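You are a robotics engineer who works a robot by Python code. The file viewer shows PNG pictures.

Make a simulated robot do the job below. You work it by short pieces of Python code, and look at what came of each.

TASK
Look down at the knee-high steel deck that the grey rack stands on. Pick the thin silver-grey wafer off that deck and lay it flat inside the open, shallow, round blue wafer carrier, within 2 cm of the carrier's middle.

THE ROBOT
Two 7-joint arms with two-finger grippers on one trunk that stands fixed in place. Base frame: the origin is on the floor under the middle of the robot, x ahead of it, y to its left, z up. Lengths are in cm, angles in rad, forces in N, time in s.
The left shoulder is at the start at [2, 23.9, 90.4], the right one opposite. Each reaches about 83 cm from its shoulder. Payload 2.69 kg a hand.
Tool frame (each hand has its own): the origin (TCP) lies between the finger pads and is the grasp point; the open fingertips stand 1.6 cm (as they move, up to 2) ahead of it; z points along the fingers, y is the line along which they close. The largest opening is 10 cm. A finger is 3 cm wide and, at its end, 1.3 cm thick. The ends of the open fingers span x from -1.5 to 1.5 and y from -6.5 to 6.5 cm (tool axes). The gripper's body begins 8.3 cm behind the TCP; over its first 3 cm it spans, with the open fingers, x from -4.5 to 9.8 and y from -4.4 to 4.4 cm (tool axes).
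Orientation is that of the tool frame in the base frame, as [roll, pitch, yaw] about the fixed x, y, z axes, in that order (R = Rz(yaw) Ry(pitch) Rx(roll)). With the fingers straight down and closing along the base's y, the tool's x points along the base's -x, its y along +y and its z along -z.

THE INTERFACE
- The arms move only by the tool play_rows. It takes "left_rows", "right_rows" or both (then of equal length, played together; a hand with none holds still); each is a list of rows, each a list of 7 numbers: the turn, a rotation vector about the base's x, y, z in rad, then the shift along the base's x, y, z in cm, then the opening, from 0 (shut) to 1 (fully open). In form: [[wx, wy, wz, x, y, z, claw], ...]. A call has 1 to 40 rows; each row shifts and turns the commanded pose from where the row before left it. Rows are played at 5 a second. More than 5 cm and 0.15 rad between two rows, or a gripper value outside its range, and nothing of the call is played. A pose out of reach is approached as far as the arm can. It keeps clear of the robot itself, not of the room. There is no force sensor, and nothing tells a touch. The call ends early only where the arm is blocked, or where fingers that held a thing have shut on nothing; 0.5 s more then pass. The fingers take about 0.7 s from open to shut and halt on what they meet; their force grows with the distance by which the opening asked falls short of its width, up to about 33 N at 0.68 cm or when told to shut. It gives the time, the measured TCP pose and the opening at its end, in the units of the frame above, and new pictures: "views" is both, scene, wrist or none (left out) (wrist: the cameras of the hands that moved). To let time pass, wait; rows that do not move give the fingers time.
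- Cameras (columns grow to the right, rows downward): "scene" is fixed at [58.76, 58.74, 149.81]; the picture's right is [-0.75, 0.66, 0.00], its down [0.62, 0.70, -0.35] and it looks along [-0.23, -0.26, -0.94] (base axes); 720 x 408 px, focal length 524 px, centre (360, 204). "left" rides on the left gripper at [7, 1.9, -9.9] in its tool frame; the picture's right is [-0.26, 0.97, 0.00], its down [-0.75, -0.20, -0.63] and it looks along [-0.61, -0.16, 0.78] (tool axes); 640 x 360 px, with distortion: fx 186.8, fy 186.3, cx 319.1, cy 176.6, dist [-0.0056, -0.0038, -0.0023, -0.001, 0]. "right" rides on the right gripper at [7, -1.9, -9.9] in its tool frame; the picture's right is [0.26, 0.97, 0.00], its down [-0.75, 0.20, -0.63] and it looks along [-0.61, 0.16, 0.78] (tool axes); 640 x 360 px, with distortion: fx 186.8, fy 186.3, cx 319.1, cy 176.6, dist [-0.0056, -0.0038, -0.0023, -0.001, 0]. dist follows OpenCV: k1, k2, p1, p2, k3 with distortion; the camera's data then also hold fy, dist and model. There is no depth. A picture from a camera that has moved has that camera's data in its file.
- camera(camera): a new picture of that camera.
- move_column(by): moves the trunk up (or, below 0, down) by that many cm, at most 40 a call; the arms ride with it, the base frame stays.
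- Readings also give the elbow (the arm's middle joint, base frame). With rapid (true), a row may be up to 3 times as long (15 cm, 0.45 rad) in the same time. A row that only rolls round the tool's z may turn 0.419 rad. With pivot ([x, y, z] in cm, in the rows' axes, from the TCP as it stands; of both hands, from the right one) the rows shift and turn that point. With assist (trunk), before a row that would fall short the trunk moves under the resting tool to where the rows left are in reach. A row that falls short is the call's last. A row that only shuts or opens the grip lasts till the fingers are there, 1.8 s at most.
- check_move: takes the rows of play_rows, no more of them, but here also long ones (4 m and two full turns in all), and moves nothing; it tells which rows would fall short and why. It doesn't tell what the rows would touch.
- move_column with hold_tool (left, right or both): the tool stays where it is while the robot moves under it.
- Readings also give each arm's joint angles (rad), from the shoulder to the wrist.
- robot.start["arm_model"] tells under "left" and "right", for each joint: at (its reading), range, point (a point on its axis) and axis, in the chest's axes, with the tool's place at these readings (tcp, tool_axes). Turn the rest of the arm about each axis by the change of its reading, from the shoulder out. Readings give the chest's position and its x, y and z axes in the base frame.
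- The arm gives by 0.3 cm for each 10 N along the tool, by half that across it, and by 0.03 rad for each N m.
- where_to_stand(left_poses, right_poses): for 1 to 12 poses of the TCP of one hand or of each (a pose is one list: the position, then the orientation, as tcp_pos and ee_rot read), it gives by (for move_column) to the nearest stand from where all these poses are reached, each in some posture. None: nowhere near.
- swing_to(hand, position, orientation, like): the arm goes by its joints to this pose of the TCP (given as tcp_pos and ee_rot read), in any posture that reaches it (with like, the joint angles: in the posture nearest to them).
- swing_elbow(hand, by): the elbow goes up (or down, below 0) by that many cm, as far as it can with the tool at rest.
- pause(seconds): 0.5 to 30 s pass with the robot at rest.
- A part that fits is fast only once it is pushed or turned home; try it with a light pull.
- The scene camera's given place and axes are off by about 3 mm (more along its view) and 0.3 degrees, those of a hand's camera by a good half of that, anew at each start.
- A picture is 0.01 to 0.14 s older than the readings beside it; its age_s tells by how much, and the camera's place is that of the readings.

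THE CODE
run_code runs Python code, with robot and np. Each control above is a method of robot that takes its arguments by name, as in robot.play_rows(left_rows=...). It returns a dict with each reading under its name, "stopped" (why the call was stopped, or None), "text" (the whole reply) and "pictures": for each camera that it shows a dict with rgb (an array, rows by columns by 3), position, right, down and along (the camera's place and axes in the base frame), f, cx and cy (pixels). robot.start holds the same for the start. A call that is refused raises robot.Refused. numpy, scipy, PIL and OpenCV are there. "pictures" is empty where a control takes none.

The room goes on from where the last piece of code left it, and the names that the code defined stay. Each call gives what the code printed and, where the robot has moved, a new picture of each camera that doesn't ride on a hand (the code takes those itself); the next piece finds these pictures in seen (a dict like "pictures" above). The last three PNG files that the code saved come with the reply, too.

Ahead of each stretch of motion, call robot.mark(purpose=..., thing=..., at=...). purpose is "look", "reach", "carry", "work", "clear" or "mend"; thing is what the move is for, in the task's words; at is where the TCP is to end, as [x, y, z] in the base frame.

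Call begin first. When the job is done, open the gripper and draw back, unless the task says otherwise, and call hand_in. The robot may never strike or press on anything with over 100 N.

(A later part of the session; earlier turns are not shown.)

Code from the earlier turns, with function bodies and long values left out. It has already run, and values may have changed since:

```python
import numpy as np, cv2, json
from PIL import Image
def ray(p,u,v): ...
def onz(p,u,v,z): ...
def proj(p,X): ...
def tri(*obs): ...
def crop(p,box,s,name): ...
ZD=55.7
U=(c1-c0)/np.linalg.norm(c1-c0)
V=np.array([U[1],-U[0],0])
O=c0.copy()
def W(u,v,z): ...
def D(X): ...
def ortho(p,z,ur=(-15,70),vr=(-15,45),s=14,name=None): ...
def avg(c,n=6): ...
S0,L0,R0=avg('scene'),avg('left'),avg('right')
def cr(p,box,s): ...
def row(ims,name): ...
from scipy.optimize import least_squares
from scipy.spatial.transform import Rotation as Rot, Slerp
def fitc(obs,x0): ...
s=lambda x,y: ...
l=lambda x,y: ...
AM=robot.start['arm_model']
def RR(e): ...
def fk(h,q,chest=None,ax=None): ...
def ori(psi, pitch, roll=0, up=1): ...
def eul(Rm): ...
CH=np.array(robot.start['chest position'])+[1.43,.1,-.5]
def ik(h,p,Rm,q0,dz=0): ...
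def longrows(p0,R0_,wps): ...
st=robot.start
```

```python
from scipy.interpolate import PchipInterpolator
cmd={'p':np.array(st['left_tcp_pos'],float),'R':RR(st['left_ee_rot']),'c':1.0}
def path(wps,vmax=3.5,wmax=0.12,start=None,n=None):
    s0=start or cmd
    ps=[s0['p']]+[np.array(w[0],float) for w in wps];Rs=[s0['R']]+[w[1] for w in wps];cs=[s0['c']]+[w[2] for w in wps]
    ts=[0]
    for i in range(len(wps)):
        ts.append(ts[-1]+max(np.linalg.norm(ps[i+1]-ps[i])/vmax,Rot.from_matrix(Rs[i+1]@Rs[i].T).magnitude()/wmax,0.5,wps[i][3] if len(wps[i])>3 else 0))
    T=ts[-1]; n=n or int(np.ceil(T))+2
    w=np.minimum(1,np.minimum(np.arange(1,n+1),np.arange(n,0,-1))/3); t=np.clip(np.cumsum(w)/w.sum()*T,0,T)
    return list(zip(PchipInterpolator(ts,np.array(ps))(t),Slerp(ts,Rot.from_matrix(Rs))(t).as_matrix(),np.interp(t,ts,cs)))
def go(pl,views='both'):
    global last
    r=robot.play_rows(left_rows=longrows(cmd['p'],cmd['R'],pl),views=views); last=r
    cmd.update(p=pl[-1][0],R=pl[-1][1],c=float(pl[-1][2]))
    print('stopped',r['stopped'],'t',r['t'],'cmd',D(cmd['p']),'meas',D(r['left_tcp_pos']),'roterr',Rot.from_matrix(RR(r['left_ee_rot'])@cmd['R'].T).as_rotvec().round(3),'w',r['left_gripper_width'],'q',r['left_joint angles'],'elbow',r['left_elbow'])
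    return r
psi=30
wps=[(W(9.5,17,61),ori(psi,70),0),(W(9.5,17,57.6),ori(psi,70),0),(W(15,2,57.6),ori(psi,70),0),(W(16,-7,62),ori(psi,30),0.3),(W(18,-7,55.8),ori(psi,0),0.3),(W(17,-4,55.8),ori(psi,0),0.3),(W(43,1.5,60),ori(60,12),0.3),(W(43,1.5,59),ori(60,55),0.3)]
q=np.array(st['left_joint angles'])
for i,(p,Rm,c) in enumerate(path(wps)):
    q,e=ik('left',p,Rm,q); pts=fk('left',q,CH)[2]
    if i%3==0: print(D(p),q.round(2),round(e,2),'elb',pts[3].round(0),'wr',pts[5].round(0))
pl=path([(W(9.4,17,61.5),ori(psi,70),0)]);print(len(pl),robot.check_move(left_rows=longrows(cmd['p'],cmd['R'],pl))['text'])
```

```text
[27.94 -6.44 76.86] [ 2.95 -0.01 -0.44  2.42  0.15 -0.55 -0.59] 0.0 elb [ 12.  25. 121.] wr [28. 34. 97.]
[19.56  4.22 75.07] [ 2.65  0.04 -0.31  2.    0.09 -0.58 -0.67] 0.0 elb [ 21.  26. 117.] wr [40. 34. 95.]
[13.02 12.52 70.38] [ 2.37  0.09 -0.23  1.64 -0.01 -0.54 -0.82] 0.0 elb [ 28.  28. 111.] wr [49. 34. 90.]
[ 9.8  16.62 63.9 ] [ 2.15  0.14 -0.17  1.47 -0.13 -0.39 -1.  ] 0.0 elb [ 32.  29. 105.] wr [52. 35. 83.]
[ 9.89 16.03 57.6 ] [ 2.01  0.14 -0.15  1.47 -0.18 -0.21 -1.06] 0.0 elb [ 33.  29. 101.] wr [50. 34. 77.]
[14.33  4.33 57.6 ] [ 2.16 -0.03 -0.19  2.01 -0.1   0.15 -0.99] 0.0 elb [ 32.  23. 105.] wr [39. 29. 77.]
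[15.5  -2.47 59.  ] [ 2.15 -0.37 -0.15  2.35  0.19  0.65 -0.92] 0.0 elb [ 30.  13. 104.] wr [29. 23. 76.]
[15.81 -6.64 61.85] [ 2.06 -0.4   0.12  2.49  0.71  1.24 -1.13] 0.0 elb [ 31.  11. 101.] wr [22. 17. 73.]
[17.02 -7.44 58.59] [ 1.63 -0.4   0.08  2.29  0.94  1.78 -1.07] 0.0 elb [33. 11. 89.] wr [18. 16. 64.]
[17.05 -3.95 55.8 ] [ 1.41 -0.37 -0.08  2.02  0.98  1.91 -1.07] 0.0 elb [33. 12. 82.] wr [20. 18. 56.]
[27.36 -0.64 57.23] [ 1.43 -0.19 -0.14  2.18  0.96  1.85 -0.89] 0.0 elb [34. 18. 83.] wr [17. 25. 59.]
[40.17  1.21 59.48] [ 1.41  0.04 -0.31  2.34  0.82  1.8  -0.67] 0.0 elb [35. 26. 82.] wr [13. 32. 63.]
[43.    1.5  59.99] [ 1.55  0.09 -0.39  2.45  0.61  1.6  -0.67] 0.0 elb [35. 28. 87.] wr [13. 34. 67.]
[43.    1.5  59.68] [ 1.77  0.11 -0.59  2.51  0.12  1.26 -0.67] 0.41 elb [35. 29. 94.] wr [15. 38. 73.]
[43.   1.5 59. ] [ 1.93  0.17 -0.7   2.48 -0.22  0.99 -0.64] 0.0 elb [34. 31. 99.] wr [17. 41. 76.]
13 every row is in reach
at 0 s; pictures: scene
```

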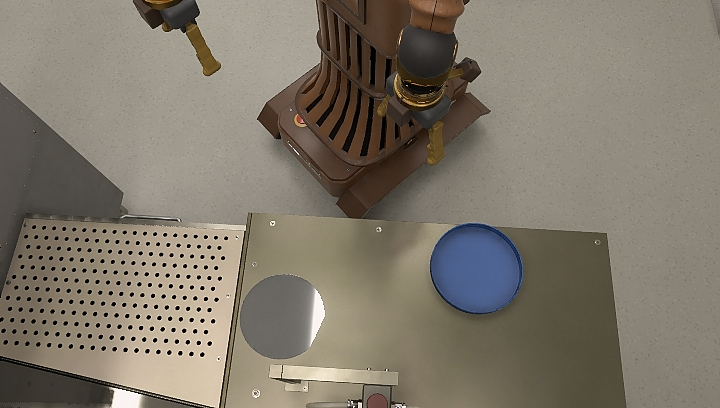

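```python
robot.mark(purpose='reach',thing='thin silver-grey wafer',at=[float(x) for x in W(9.4,17,57.6)])
pl=path([(W(9.4,17,60.5),ori(psi,70),0)])
r=go(pl)
S1,L1,R1=avg('scene'),avg('left'),avg('right'); r1=r
row([cr(L1,(0,0,640,360),2)],'a.png');row([cr(R1,(380,110,560,260),6)],'b.png');row([cr(S1,(200,220,400,380),5)],'c.png')
print(r['text'])
```

```text
stopped None t 3.4 cmd [ 9.4 17.  60.5] meas [ 9.58 16.97 60.52] roterr [-0.005 -0.002  0.002] w 0.0 q [2.08, 0.171, -0.136, 1.461, -0.244, -0.271, -1.028] elbow [31.21, 29.93, 103.47]
t: 3.4
left_tcp_pos: [57.43, 38.09, 60.52]
left_ee_rot: [2.793, 0.005, 2.096]
left_gripper_width: 0.0
left_joint angles: [2.08, 0.171, -0.136, 1.461, -0.244, -0.271, -1.028]
left_elbow: [31.21, 29.93, 103.47]
right_tcp_pos: [43.04, -0.12, 79.97]
right_ee_rot: [-3.14, 0.0, -3.141]
right_gripper_width: 9.99
right_joint angles: [2.04, 0.215, 1.319, 1.611, 2.012, 1.421, -1.836]
right_elbow: [31.35, -28.01, 104.34]
left joints allow a turn about the tool's z of: [2.618, -5.061]
trunk travel left (down, up): [-13.1, 55.9]
chest position: [1.45, -0.06, 90.31]
chest axes: [[0.9998, -0.0001, -0.0174], [0.0001, 1.0, 0.0], [0.0174, 0.0, 0.9998]]
at 3 s; pictures: scene, a.png, b.png, c.png
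```

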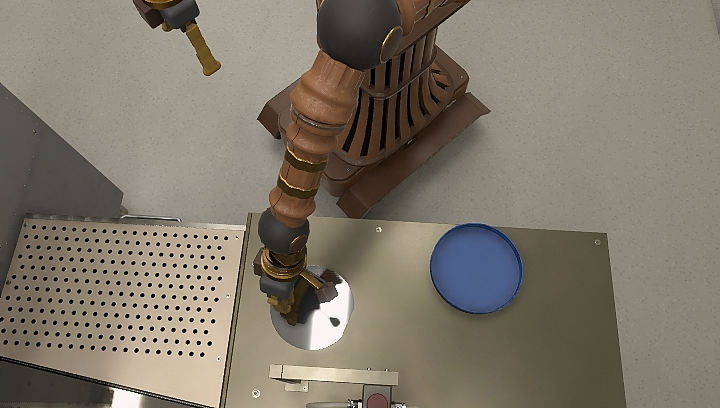

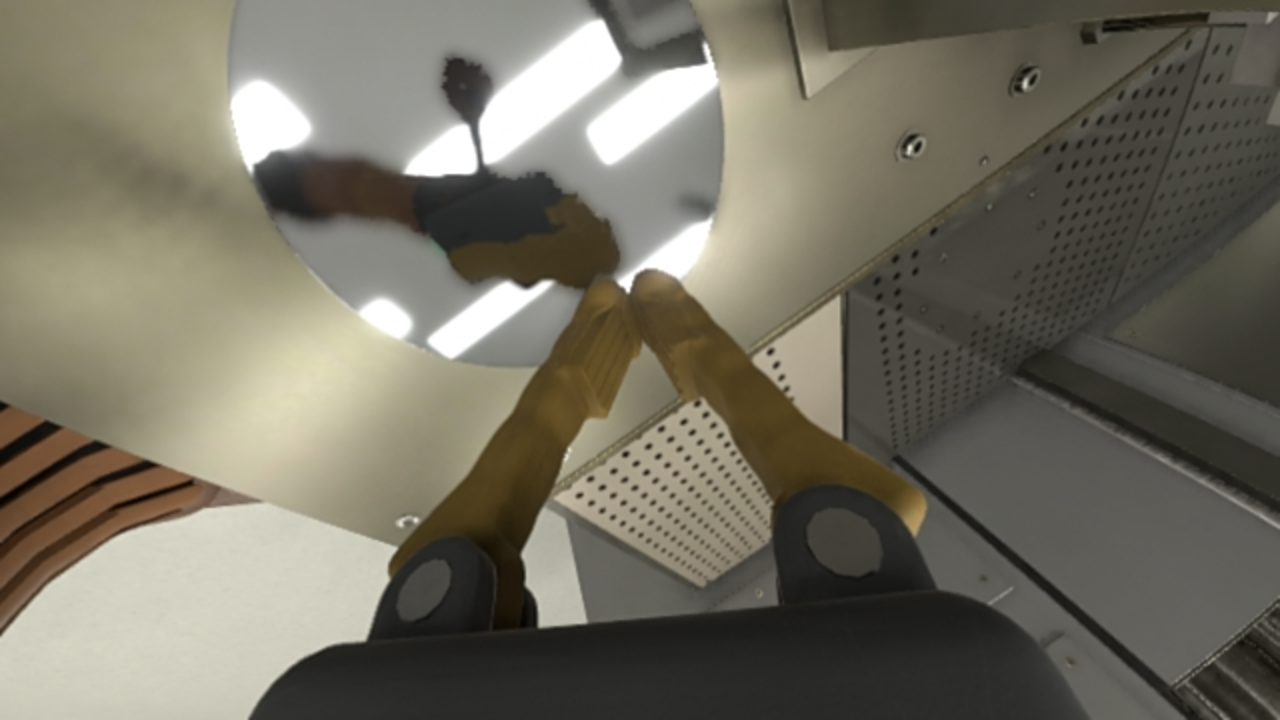

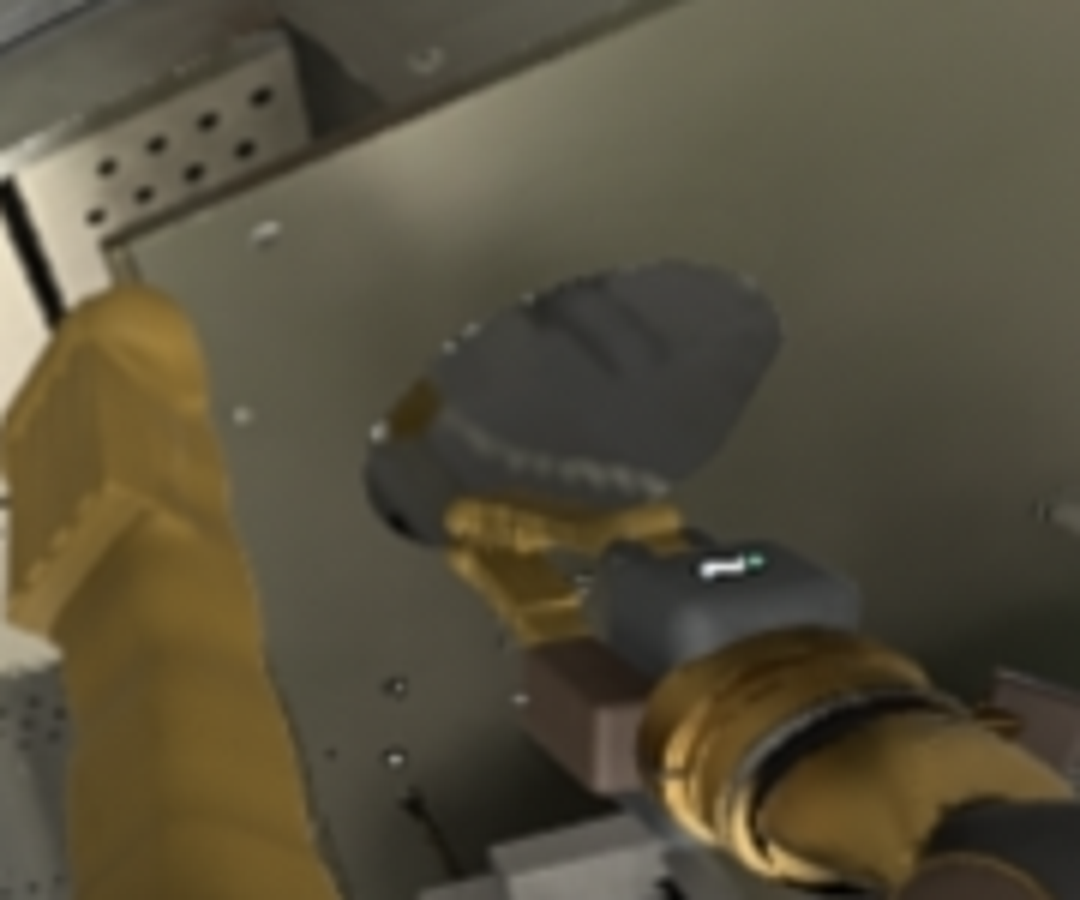

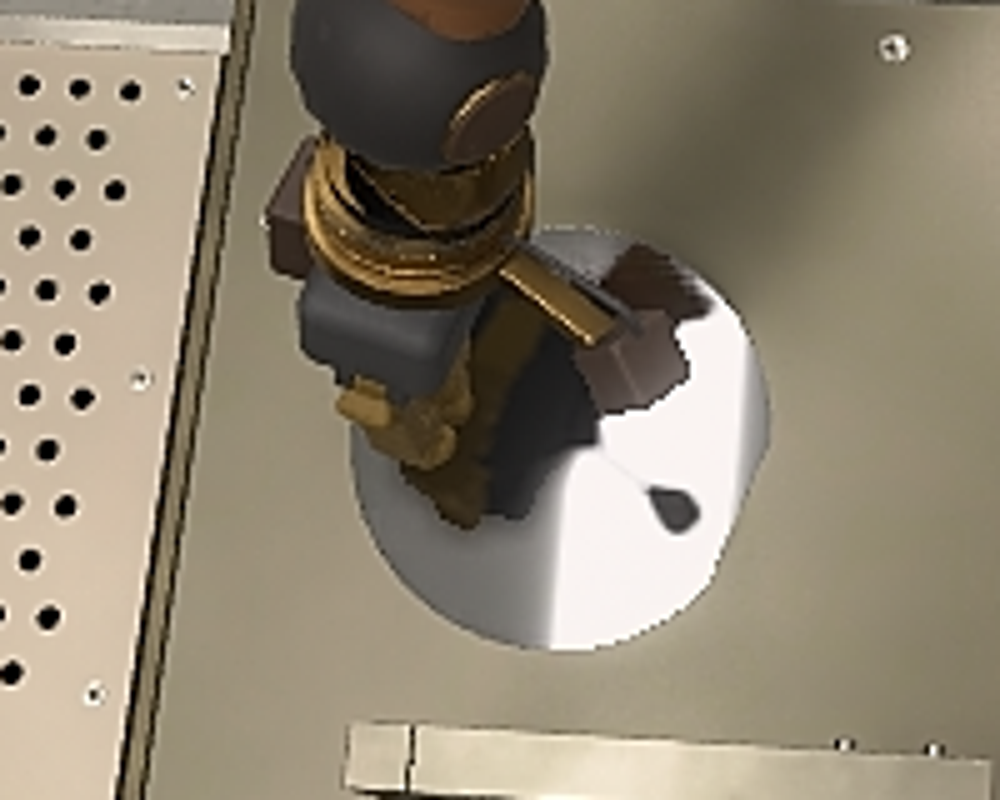

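```python
S1,L1,R1=avg('scene'),avg('left'),avg('right')
a=ortho(S1,ZD,(-2,28),(-3,41),18);b=ortho(L1,ZD,(-2,28),(-3,41),18);c=ortho(R1,ZD,(-2,28),(-3,41),18)
Image.fromarray(np.hstack([a,b,c])).save('a.png')
def toolview(p,r,x,yr=(-7,7),zr=(-9,4),s=60):
    ys=np.arange(*yr,1/s);zs=np.arange(zr[1],zr[0],-1/s);yy,zz=np.meshgrid(ys,zs)
    X=np.array(r['left_tcp_pos'])+np.stack([np.full(yy.size,x),yy.ravel(),zz.ravel()],1)@RR(r['left_ee_rot']).T
    q=proj(p,X).reshape(*yy.shape,2).astype(np.float32); im=cv2.remap(p['rgb'],q[...,0],q[...,1],cv2.INTER_CUBIC).copy()
    for y in range(yr[0],yr[1]):
        cv2.putText(im,str(y),(int((y-yr[0])*s),12),0,.45,(255,0,0))
        for z in range(zr[0],zr[1]):
            cv2.circle(im,(int((y-yr[0])*s),int((zr[1]-z)*s)),2,(255,0,0),-1);cv2.putText(im,str(z),(0,int((zr[1]-z)*s)),0,.45,(255,0,0))
    return im
Image.fromarray(np.hstack([toolview(L0,st,0.85),toolview(L1,r1,0.85)])).save('b.png')
```

```text
at 3 s; pictures: a.png, b.png
```

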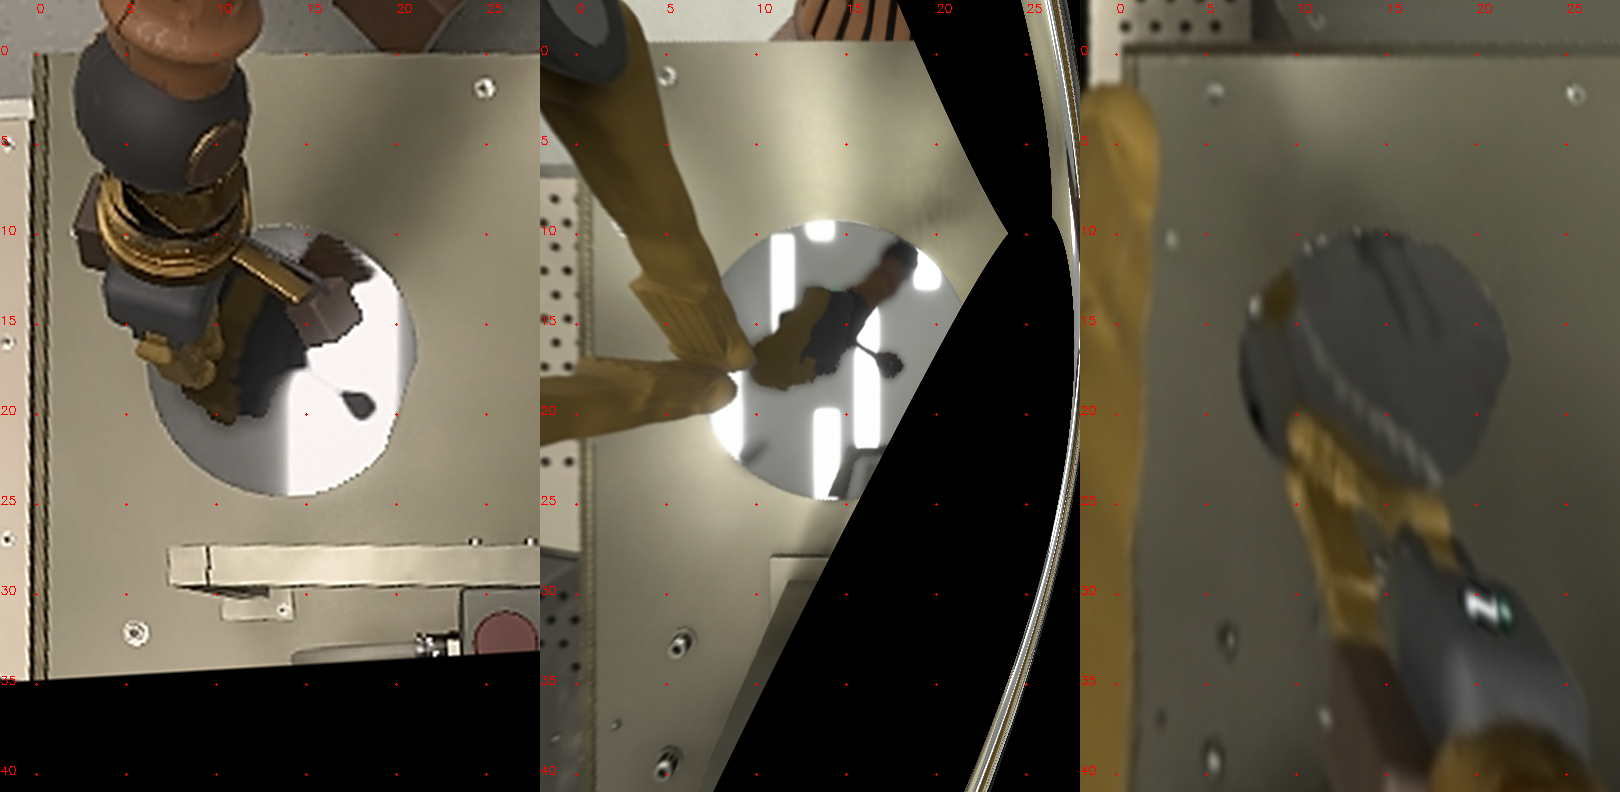

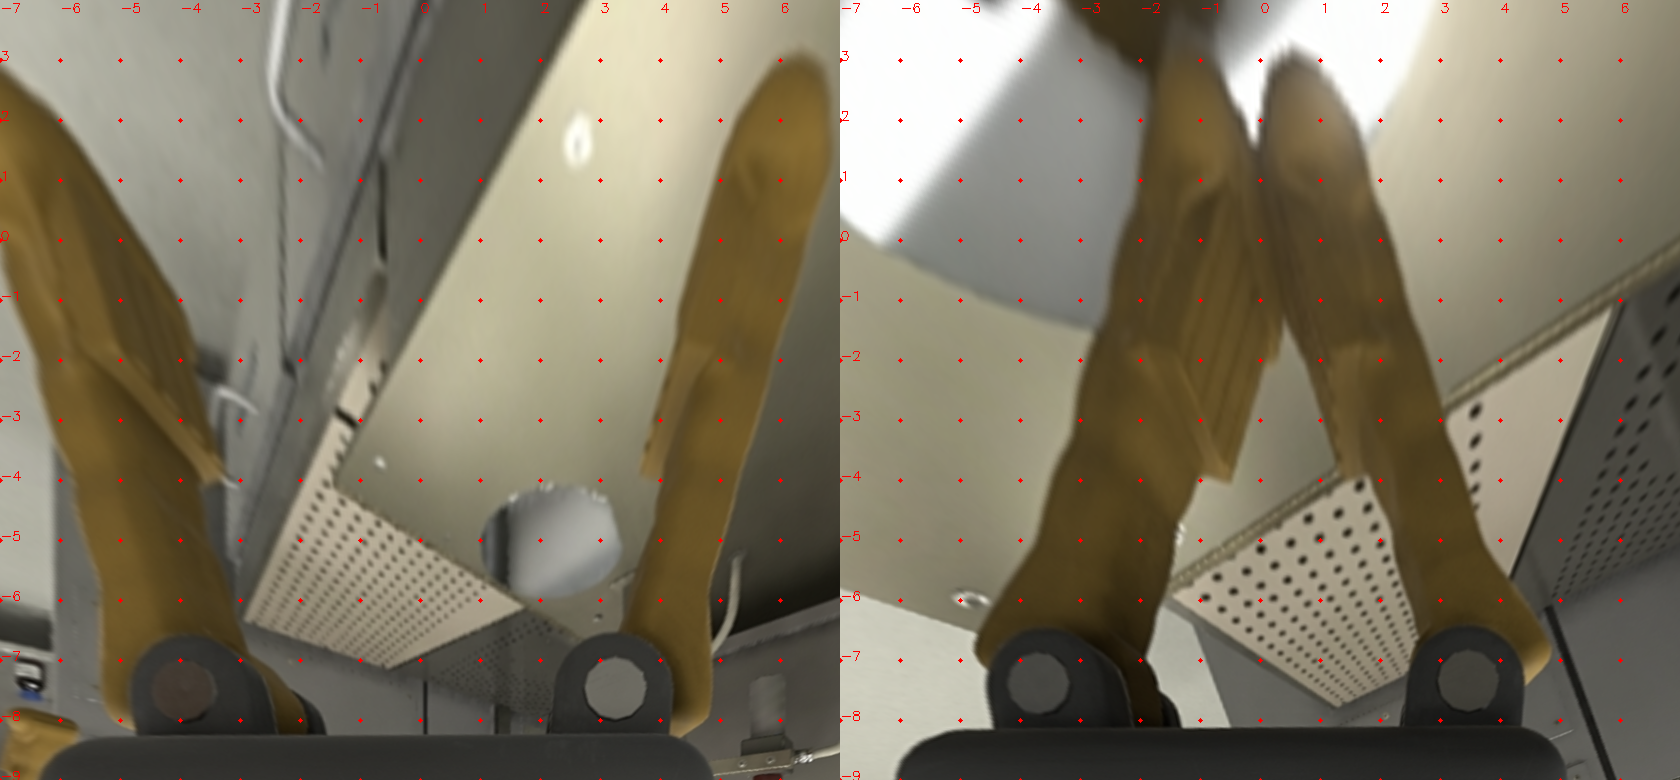

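```python
for p,r in [(L0,st),(L1,r1)]:
    Rt=RR(r['left_ee_rot']); print(p['position'],Rt.T@(p['position']-r['left_tcp_pos']),(Rt.T@p['right']).round(4),(Rt.T@p['down']).round(4),(Rt.T@p['along']).round(4))
print(R0['position'],R1['position'],R0['along'],R1['along'])
from scipy.ndimage import map_coordinates, gaussian_filter1d
def Df(X): X=np.array(X)-O; return np.array([X@U,X@V,X[2]])
def edgepts(p,c,rad,z,angs,w=0.6):
    out=[]
    for a in np.radians(angs):
        rs=np.linspace(rad-w,rad+w,61)
        X=np.array([W(c[0]+r*np.cos(a),c[1]+r*np.sin(a),z) for r in rs]);q=proj(p,X)
        if q.min()<1 or q[:,0].max()>p['rgb'].shape[1]-2 or q[:,1].max()>p['rgb'].shape[0]-2: continue
        v=np.stack([map_coordinates(p['rgb'][...,k].astype(float),[q[:,1],q[:,0]],order=1) for k in range(3)],1)
        g=np.linalg.norm(gaussian_filter1d(v,4,axis=0,order=1),axis=1);i=g.argmax();out.append(Df(X[i])[:2])
    return np.array(out)
def circ(pts,x0):
    r=least_squares(lambda x:np.linalg.norm(pts-x[:2],axis=1)-x[2],x0,loss='cauchy',f_scale=.05);return r.x.round(3),np.median(abs(r.fun)).round(3),len(pts)
A=np.arange(50,355,4)
for n,p,c,rad in [('S0',S0,(8.6,18.9),7.5),('L0',L0,(8.8,18.9),7.5),('R0',R0,(8.8,18.9),7.5),('S1',S1,(13.6,17.1),7.5),('L1',L1,(14.4,16.95),7.75),('R1',R1,(14.2,17.2),7.5)]:
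    x,e,k=circ(edgepts(p,c,rad,ZD,A),[*c,rad]);cp=Df(p['position']);sc=7.5/x[2]
    print(n,x,e,k,'if r=7.5:',(cp+(np.r_[x[:2],ZD]-cp)*sc).round(2))
print(fk('left',r1['left_joint angles'],CH)[0],r1['left_tcp_pos'],cmd['p'])
```

```text
[18.82 36.06 86.92] [  7.16111345   1.74979845 -10.02849737] [-2.578e-01  9.662e-01 -2.000e-04] [-0.7502 -0.2003 -0.6302] [-0.609  -0.1624  0.7764]
[52.53 43.52 70.46] [ 7.10517263  1.98163733 -9.89384331] [-0.2581  0.9661  0.0021] [-0.7511 -0.1995 -0.6293] [-0.6075 -0.164   0.7772]
[36.22 -1.85 89.82] [36.26 -1.8  89.8 ] [ 0.6076  0.1611 -0.7778] [ 0.6061  0.1644 -0.7782]
S0 [ 8.491 18.916  7.523] 0.027 77 if r=7.5: [ 8.54 18.96 55.99]
L0 [ 8.553 18.949  7.55 ] 0.098 77 if r=7.5: [ 8.73 18.75 55.91]
R0 [ 8.919 18.917  7.417] 0.08 77 if r=7.5: [ 9.06 19.42 55.32]
S1 [13.677 17.053  7.499] 0.053 77 if r=7.5: [13.68 17.05 55.69]
L1 [14.3   16.996  7.771] 0.053 62 if r=7.5: [14.39 17.01 56.21]
R1 [14.308 17.267  7.483] 0.075 77 if r=7.5: [14.35 17.37 55.62]
[57.70527287 38.22076761 60.90261519] [57.43, 38.09, 60.52] [57.57980521 37.98427234 60.5       ]
at 3 s; pictures: none, as the robot has not moved
```

```python
def adj(p,*es):
    q=dict(p);M=np.stack([p['right'],p['down'],p['along']],1);pos=np.array(p['position'])
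    for e in es:
        pos=pos+M@e[:3];M=M@Rot.from_rotvec(e[3:]).as_matrix()
    q.update(position=pos,right=M[:,0],down=M[:,1],along=M[:,2]);return q
def rays(p,px):
    K=np.array([[p['f'],0,p['cx']],[0,p.get('fy',p['f']),p['cy']],[0,0,1]])
    n=cv2.undistortPoints(np.array(px,float).reshape(-1,1,2),K,np.array(p.get('dist',np.zeros(5))))[:,0]
    return n[:,:1]*p['right']+n[:,1:]*p['down']+p['along']
def back(p,px,z):
    d=rays(p,px);X=p['position']+d*((z-p['position'][2])/d[:,2:])-O;return np.stack([X@U,X@V],1)
def topx(p,pts,z): return proj(p,np.array([W(a,b,z) for a,b in pts]))
def linepts(p,us,v0,z,w=.5):
    out=[]
    for u in us:
        X=np.array([W(u,v,z) for v in np.linspace(v0-w,v0+w,61)]);q=proj(p,X)
        v=np.stack([map_coordinates(p['rgb'][...,k].astype(float),[q[:,1],q[:,0]],order=1) for k in range(3)],1)
        out.append(q[np.linalg.norm(gaussian_filter1d(v,4,axis=0,order=1),axis=1).argmax()])
    return np.array(out)
pics=dict(S0=S0,L0=L0,R0=R0,S1=S1,L1=L1,R1=R1)
cobs=[]
for n,c,rad in [('S0',(8.5,18.9),7.5),('L0',(8.55,18.9),7.5),('R0',(8.9,18.9),7.5),('S1',(13.68,17.05),7.5),('L1',(14.3,17),7.77),('R1',(14.3,17.27),7.5)]:
    e=edgepts(pics[n],c,rad,ZD,np.arange(50,350,10));x=circ(e,[*c,rad])[0];e=e[abs(np.linalg.norm(e-x[:2],axis=1)-x[2])<.2];cobs.append((n,int(n[1]),topx(pics[n],e,ZD)))
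pobs=[('S0',0,(272.1,222.8)),('S0',1,(378.2,229.1)),('L0',0,(304.6,201.6)),('L0',1,(355.4,135.7)),('R0',0,(423.2,148)),('R0',1,(538,99.6)),('L1',0,(203.5,260.6))]
lobs=[('S0',linepts(S0,[3,8,13,19,33,55,62],0,ZD)),('L0',linepts(L0,[4,15,20,25,30],-.3,ZD)),('L1',linepts(L1,[6,8,10,13,17],-.7,ZD))]
sig=np.r_[[.25,.25,.45,.004,.004,.004],[.13,.13,.25,.0025,.0025,.0025]*2,[.07,.07,.07,.002,.002,.002]*4]
def cams(x):
    e=x[:42].reshape(7,6)
    return dict(S0=adj(S0,e[0]),S1=adj(S1,e[0]),L0=adj(L0,e[1],e[3]),L1=adj(L1,e[1],e[4]),R0=adj(R0,e[2],e[5]),R1=adj(R1,e[2],e[6]))
def f(x):
    C=cams(x);z=x[42];wc=x[43:47].reshape(2,2);sc=x[47:51].reshape(2,2);ln=x[51:53];rad=x[53]
    res=[x[:42]/sig,[(rad-7.5)/.03]]
    for n,k,px in cobs:
        b=back(C[n],px,z+.07)-wc[k];b=wc[k]+b/np.linalg.norm(b,axis=1)[:,None]*rad;res.append((topx(C[n],b,z+.07)-px).ravel()/.7)
    for n,k,px in pobs: res.append((topx(C[n],[sc[k]],z+.05)[0]-px)/.4)
    for n,px in lobs:
        b=back(C[n],px,z);b[:,1]=ln[0]+ln[1]*b[:,0];res.append((topx(C[n],b,z)-px).ravel()/.6)
    return np.concatenate(res)
x0=np.r_[np.zeros(42),55.9,8.7,18.9,14,17,4.9,1.9,25,1.9,0,0,7.5]
ba=least_squares(f,x0,x_scale=np.r_[sig,np.ones(12)*.1]);sd=np.sqrt(np.diag(np.linalg.inv(ba.jac.T@ba.jac)))
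print(ba.cost,len(ba.fun));print(ba.x[:42].reshape(7,6).round(3));print(ba.x[42:].round(3),sd[42:].round(2))
C=cams(ba.x)
# overlay tip model
def tipdraw(p,r,box,s,yc,zc,rad=.66):
    im=np.array(cr(p,box,s));Rt=RR(r['left_ee_rot'])
    for y in(-yc,yc):
        for x in(-.85,.85):
            X=np.array(r['left_tcp_pos'])+Rt@[x,y,zc];d=X-p['position'];d/=np.linalg.norm(d);a=np.cross(d,[1,0,0]);a/=np.linalg.norm(a);b=np.cross(d,a)
            t=np.linspace(0,6.3,40)[:,None];q=(proj(p,X+rad*(a*np.cos(t)+b*np.sin(t)))+.5-box[:2])*s
            cv2.polylines(im,[q.astype(np.int32)],True,(255,0,0),1)
    return Image.fromarray(im)
row([tipdraw(C['L1'],r1,(280,125,355,200),8,.7,1.0),tipdraw(C['R1'],r1,(440,180,480,220),14,.7,1.0),tipdraw(C['L0'],st,(380,105,440,180),8,5.75,.95)],'a.png')
```

```text
43.33502856467002 371
[[ 0.103  0.018 -0.022  0.001  0.003 -0.001]
 [ 0.063  0.071  0.278 -0.     0.001  0.   ]
 [-0.086  0.001 -0.219 -0.001  0.    -0.   ]
 [ 0.046  0.022 -0.013 -0.001  0.001 -0.   ]
 [-0.028 -0.001  0.035  0.001 -0.001  0.001]
 [ 0.003  0.013 -0.025 -0.001  0.001  0.   ]
 [-0.028 -0.013  0.008  0.    -0.001 -0.   ]]
[ 5.5953e+01  8.9370e+00  1.8873e+01  1.4096e+01  1.6969e+01  5.2100e+00
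  1.7790e+00  2.5232e+01  1.8570e+00 -1.9200e-01  2.0000e-03  7.4750e+00] [0.17 0.12 0.12 0.12 0.11 0.12 0.11 0.12 0.11 0.11 0.   0.02]
at 3 s; pictures: a.png
```

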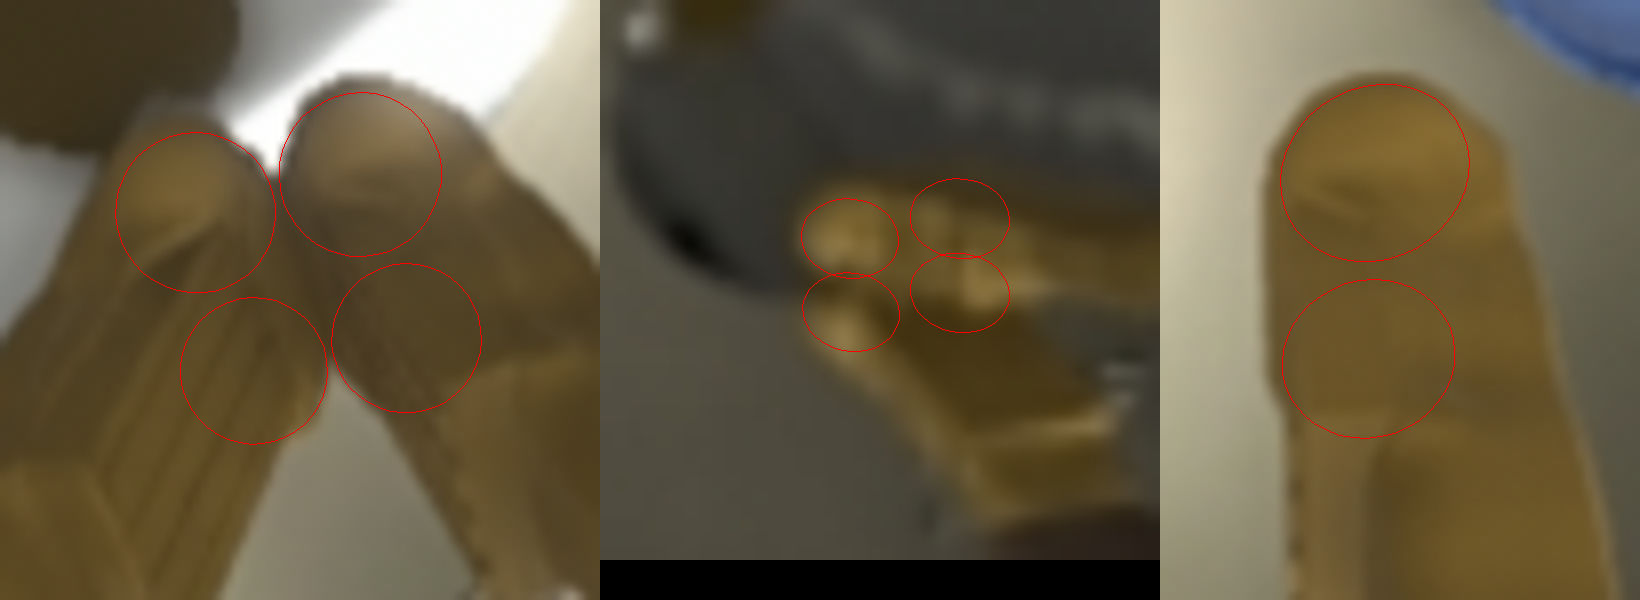

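```python
ZD=55.95;E=ba.x[:42].reshape(7,6)
def shots(): return adj(avg('scene',4),E[0]),adj(avg('left',4),E[1]),adj(avg('right',4),E[2])
robot.mark(purpose='reach',thing='thin silver-grey wafer',at=[float(x) for x in W(14,16.3,57.7)])
pl=path([(W(13.6,16.35,59.2),ori(psi,70),0),(W(14,16.3,57.7),ori(psi,70),0,2.5)],vmax=1.8)
r2=go(pl)
S2,L2,R2=shots()
row([cr(L2,(0,0,640,360),2)],'a.png')
Image.fromarray(np.hstack([ortho(p,ZD,(-2,28),(-6,30),18) for p in (S2,L2,R2)])).save('b.png')
print(Df(L2['position']),Df(cmd['p']+cmd['R']@[7,1.9,-9.9]))
print(circ(edgepts(L2,(14.1,17),7.5,ZD+.07,A),[14,17,7.5]),circ(edgepts(S2,(14.1,17),7.5,ZD+.07,A),[14,17,7.5]))
```

```text
stopped None t 5.1 cmd [14.  16.3 57.7] meas [14.09 16.39 57.91] roterr [-0.005 -0.002  0.002] w 0.0 q [2.073, 0.232, -0.171, 1.576, -0.276, -0.133, -1.054] elbow [30.69, 31.81, 102.79]
[21.17103487 16.44107507 67.71967758] [21.17576201 16.56515458 67.65279522]
(array([14.127, 16.965,  7.484]), np.float64(0.024), 77) (array([14.123, 16.955,  7.503]), np.float64(0.062), 77)
at 5 s; pictures: scene, a.png, b.png
```

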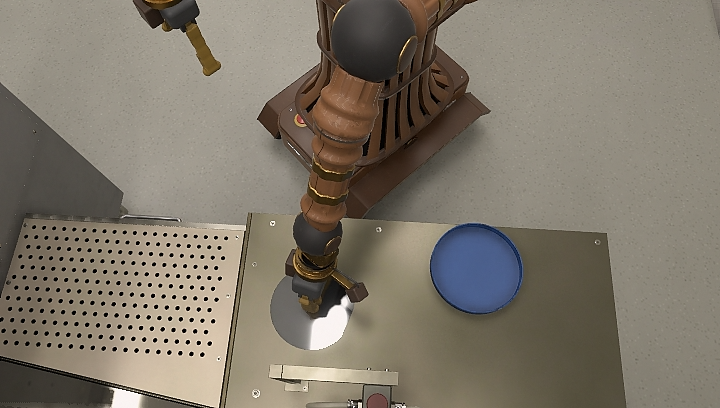

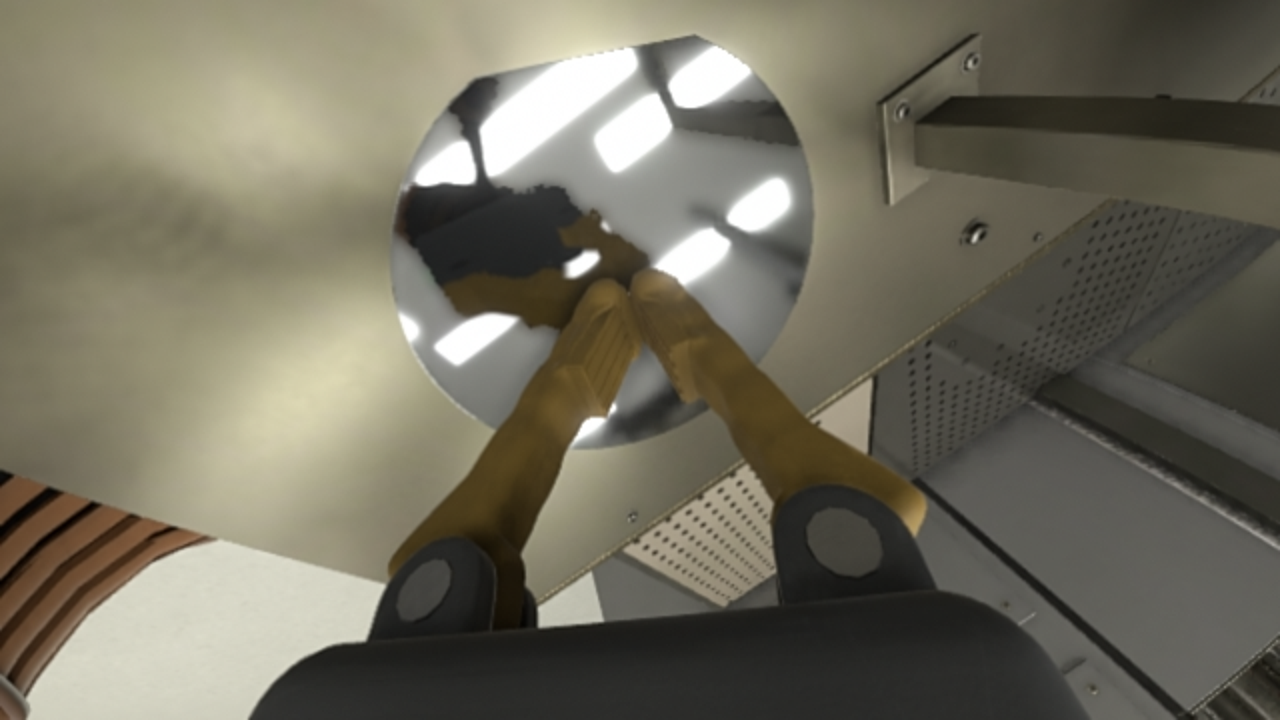

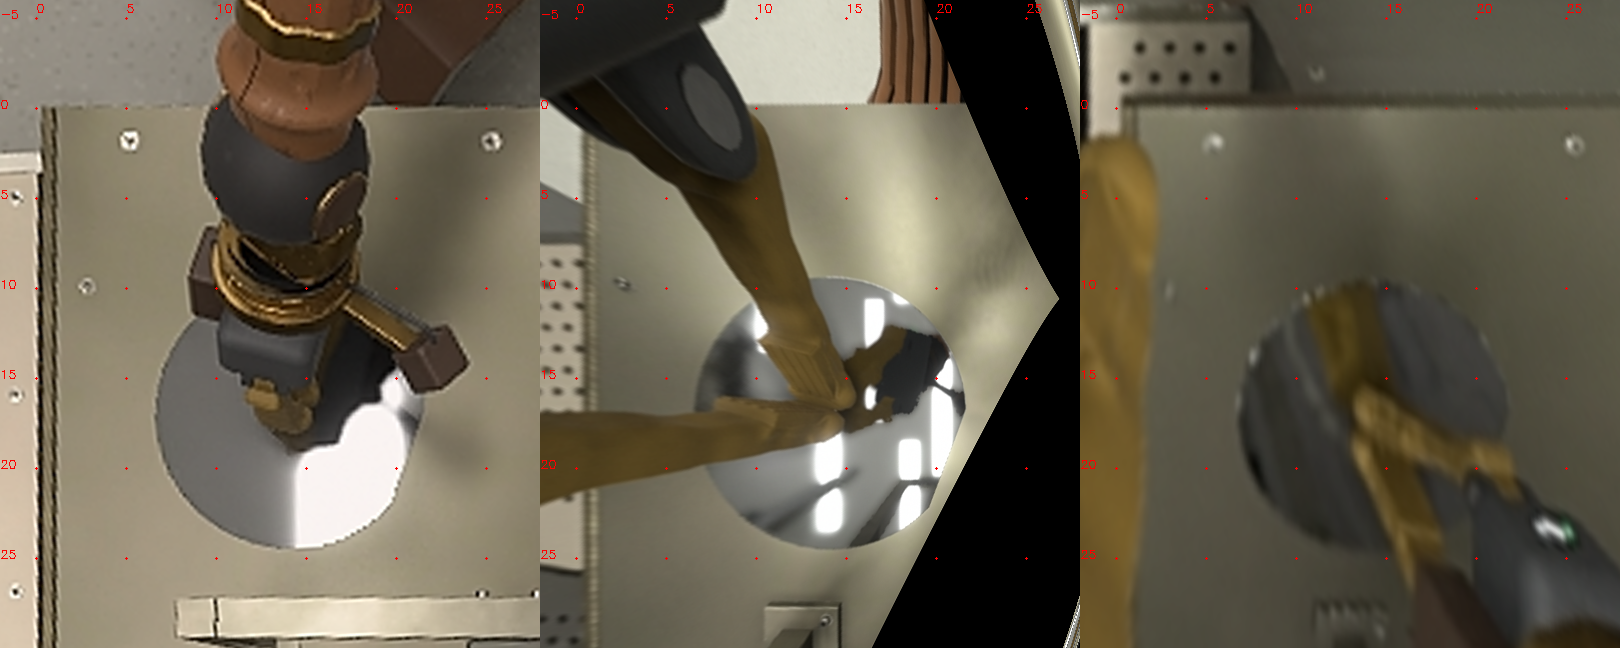

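```python
robot.mark(purpose='work',thing='thin silver-grey wafer',at=[float(x) for x in W(14.6,3.1,57.7)])
r3=go(path([(W(14.3,9.3,57.7),ori(psi,70),0)],vmax=1.4))
S3,L3,R3=shots()
Image.fromarray(np.hstack([ortho(p,ZD,(-2,28),(-6,30),18) for p in (S3,L3,R3)])).save('b.png')
print(circ(edgepts(L3,(14.4,10.1),7.5,ZD+.07,A),[14.4,10,7.5]),circ(edgepts(S3,(14.4,10.1),7.5,ZD+.07,A),[14.4,10,7.5]))
```

```text
stopped None t 7.2 cmd [14.3  9.3 57.7] meas [14.43  9.29 57.93] roterr [-0.001 -0.002  0.001] w 0.0 q [2.14, 0.077, -0.206, 1.854, -0.223, 0.056, -0.972] elbow [30.46, 26.82, 105.38]
(array([14.366,  9.983,  7.531]), np.float64(0.031), 77) (array([14.364,  9.957,  7.502]), np.float64(0.029), 77)
at 7 s; pictures: scene, b.png
```

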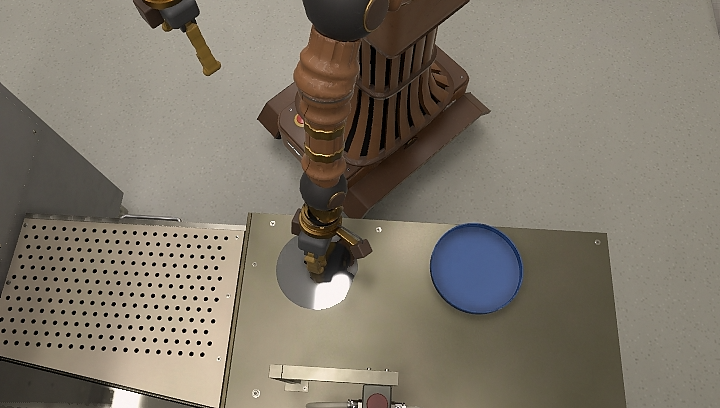

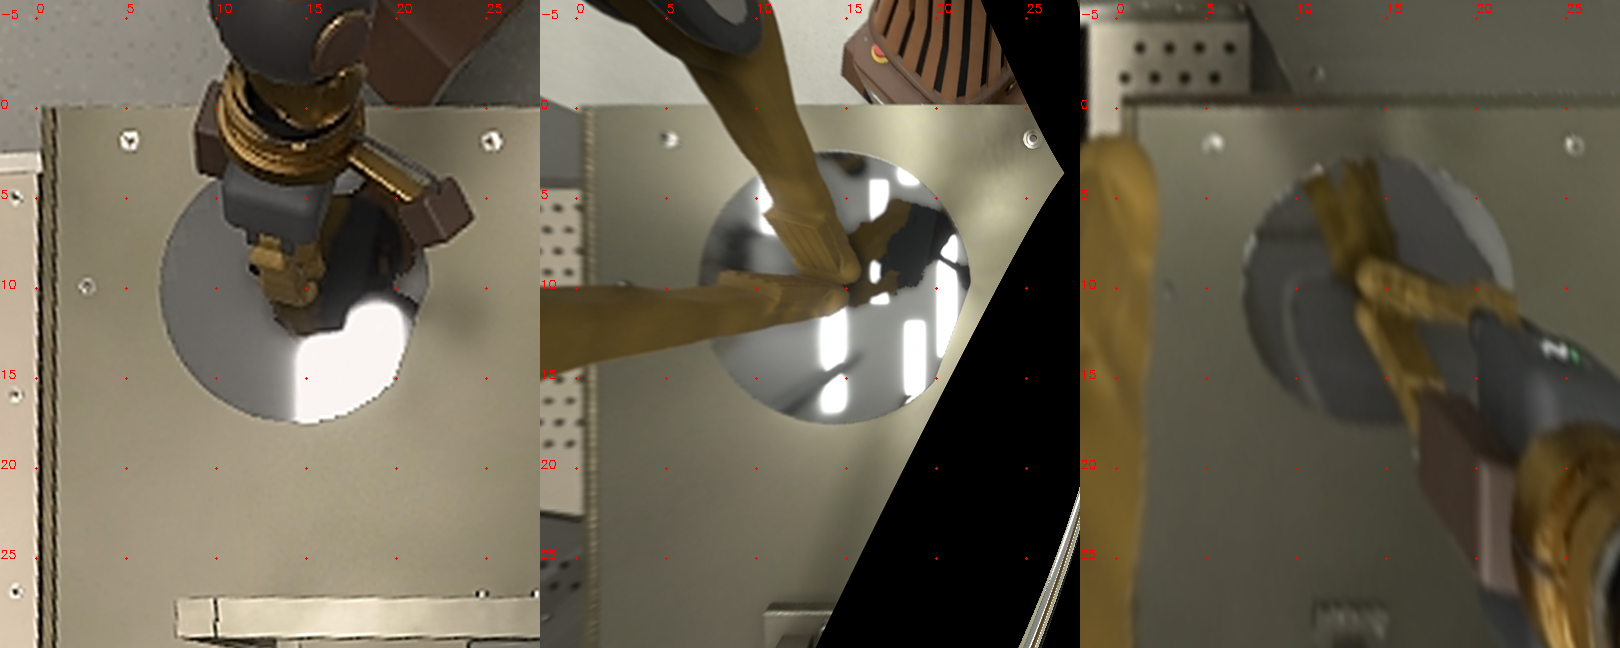

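```python
robot.mark(purpose='work',thing='thin silver-grey wafer',at=[float(x) for x in W(14.5,2.95,57.7)])
r4=go(path([(W(14.5,2.95,57.7),ori(psi,70),0)],vmax=1.4))
S4,L4,R4=shots()
Image.fromarray(np.hstack([ortho(p,ZD,(-2,28),(-12,24),18) for p in (S4,L4,R4)])).save('b.png')
wc=circ(edgepts(L4,(14.55,3.6),7.5,ZD+.07,A),[14.5,3.6,7.5]);print(wc,circ(edgepts(S4,(14.55,3.6),7.5,ZD+.07,A),[14.4,3.6,7.5]))
wc=wc[0]
def hd(ps): return np.array([np.cos(np.radians(ps)),np.sin(np.radians(ps)),0])
def swing(ps,pf):
    Pw=lambda d,z:W(wc[0],wc[1],z)-d*hd(ps)
    return path([(cmd['p']+[0,0,1.2],ori(psi,67),0,1.0),(Pw(6,59.6),ori(ps,42),0.1),(Pw(10.3,58.3),ori(ps,20),0.25),(Pw(11,56.5),ori(ps,pf),0.25)])
for ps in (30,25,35):
    for pf in (5,):
        pl=swing(ps,pf);print(ps,pf,len(pl),robot.check_move(left_rows=longrows(cmd['p'],cmd['R'],pl))['text'])
```

```text
stopped None t 9.1 cmd [14.5   2.95 57.7 ] meas [14.56  2.88 57.87] roterr [-0.003 -0.003  0.001] w 0.0 q [2.176, -0.072, -0.188, 2.061, -0.152, 0.206, -0.908] elbow [30.17, 22.19, 106.49]
(array([14.435,  3.648,  7.533]), np.float64(0.031), 77) (array([14.465,  3.598,  7.484]), np.float64(0.044), 77)
30 5 13 every row is in reach
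25 5 13 every row is in reach
35 5 13 every row is in reach
at 9 s; pictures: scene, b.png
```

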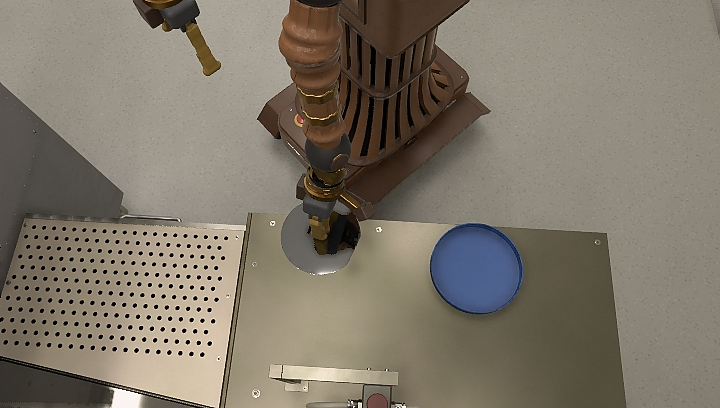

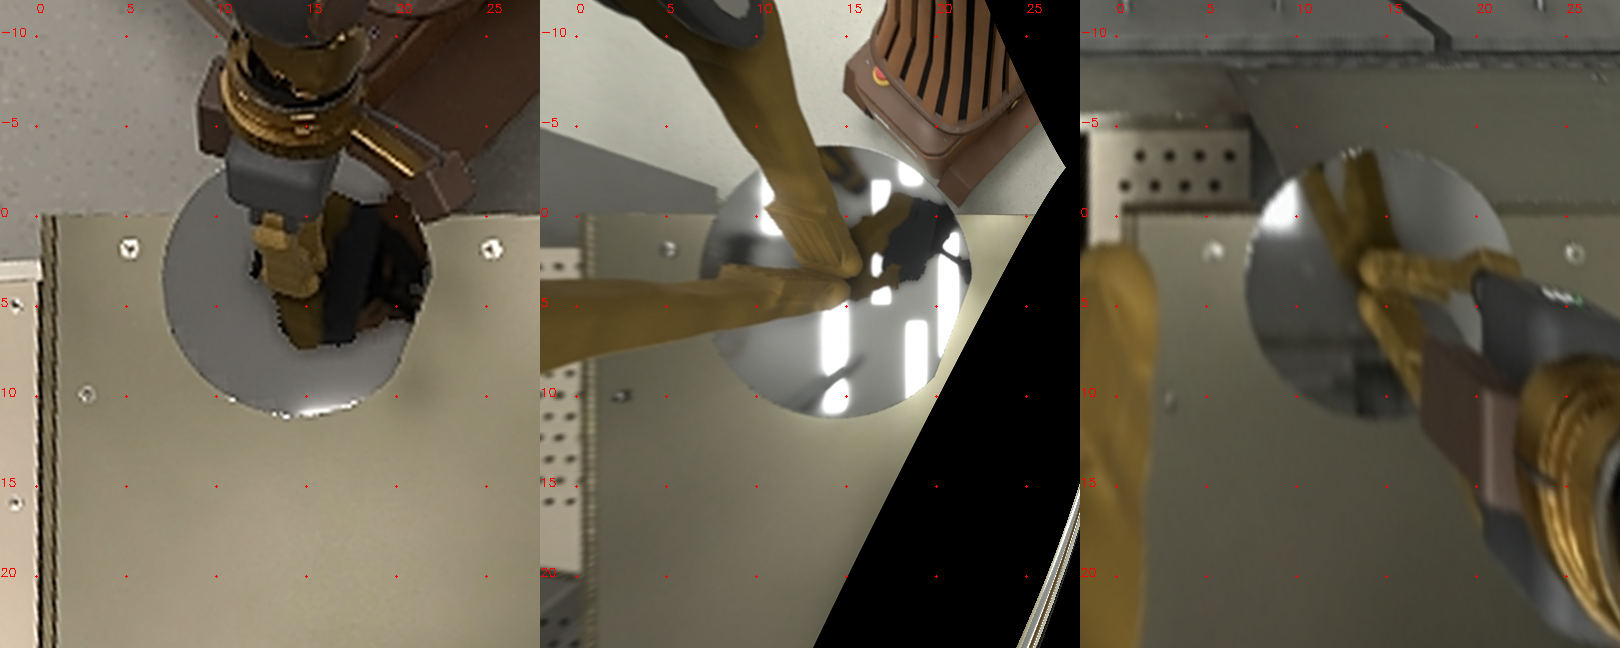

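```python
def fingerpts(p,Rm,c,side=-1):
    tip=np.array([0,side*(.7+5*c),1.05+1.3*c*(1-c)]);kn=np.array([0,side*3.8,-6.5])
    return np.array([p+Rm@(tip+(kn-tip)*t+[x,0,0]) for t in np.linspace(0,1,17) for x in(-.85,0,.85)])
def wdist(X):
    d=np.array([Df(x) for x in X]);return (np.hypot(np.maximum(np.linalg.norm(d[:,:2]-wc[:2],axis=1)-7.5,0),d[:,2]-56.0)-.7).min()
wc=np.array([14.45,3.62])
pl=swing(30,5)
cl=[round(wdist(fingerpts(*x)),1) for x in pl];print(cl)
assert min(cl[2:])>0.9
robot.mark(purpose='reach',thing='thin silver-grey wafer',at=[float(x) for x in W(wc[0],wc[1],56.1)-7.3*hd(30)])
r5=go(pl)
S5,L5,R5=shots()
row([cr(L5,(0,0,640,360),2)],'a.png')
Image.fromarray(np.hstack([ortho(p,ZD,(-2,28),(-18,18),18) for p in (S5,R5)])).save('b.png')
row([cr(R5,(340,0,640,220),4)],'c.png')
print(circ(edgepts(S5,wc,7.5,ZD+.07,A),[14.4,3.6,7.5]))
```

```text
[np.float64(0.2), np.float64(0.9), np.float64(1.1), np.float64(1.3), np.float64(1.3), np.float64(1.2), np.float64(0.9), np.float64(0.7), np.float64(1.3), np.float64(1.6), np.float64(1.9), np.float64(2.1), np.float64(2.1)]
Traceback (most recent call last):
  File "code15", line 10, in <module>
    assert min(cl[2:])>0.9
           ^^^^^^^^^^^^^^^
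AssertionError
at 9 s; pictures: none, as the robot has not moved
```

```python
def swing(ps,pf):
    Pw=lambda d,z:W(wc[0],wc[1],z)-d*hd(ps)
    return path([(cmd['p']+[0,0,1.4],ori(psi,67),0,1.0),(Pw(6,59.9),ori(ps,43),0.08),(Pw(10.4,58.9),ori(ps,22),0.2),(Pw(10.8,56.5),ori(ps,pf),0.25)])
pl=swing(30,5)
cl=[round(float(wdist(fingerpts(*x))),1) for x in pl];print(cl)
t=robot.check_move(left_rows=longrows(cmd['p'],cmd['R'],pl))['text'];print(t)
assert min(cl[2:])>0.9 and t.startswith('every')
robot.mark(purpose='reach',thing='thin silver-grey wafer',at=[float(x) for x in W(wc[0],wc[1],56.1)-7.3*hd(30)])
r5=go(pl)
S5,L5,R5=shots()
row([cr(L5,(0,0,640,360),2)],'a.png')
Image.fromarray(np.hstack([ortho(p,ZD,(-2,28),(-18,18),18) for p in (S5,R5)])).save('b.png')
row([cr(R5,(340,0,640,220),4)],'c.png')
print(circ(edgepts(S5,wc,7.5,ZD+.07,A),[14.4,3.6,7.5]))
```

```text
[0.3, 1.1, 1.4, 1.6, 1.6, 1.6, 1.3, 1.4, 1.8, 1.7, 1.7, 1.8, 2.0]
every row is in reach
stopped None t 13.2 cmd [17.24 -6.81 56.5 ] meas [17.32 -7.11 56.45] roterr [-0.003  0.003 -0.004] w 2.6 q [1.457, -0.265, 0.086, 2.124, 0.899, 2.03, -1.141] elbow [32.77, 15.31, 83.64]
(array([14.523,  3.528,  7.502]), np.float64(0.025), 77)
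at 13 s; pictures: scene, a.png, b.png, c.png
```

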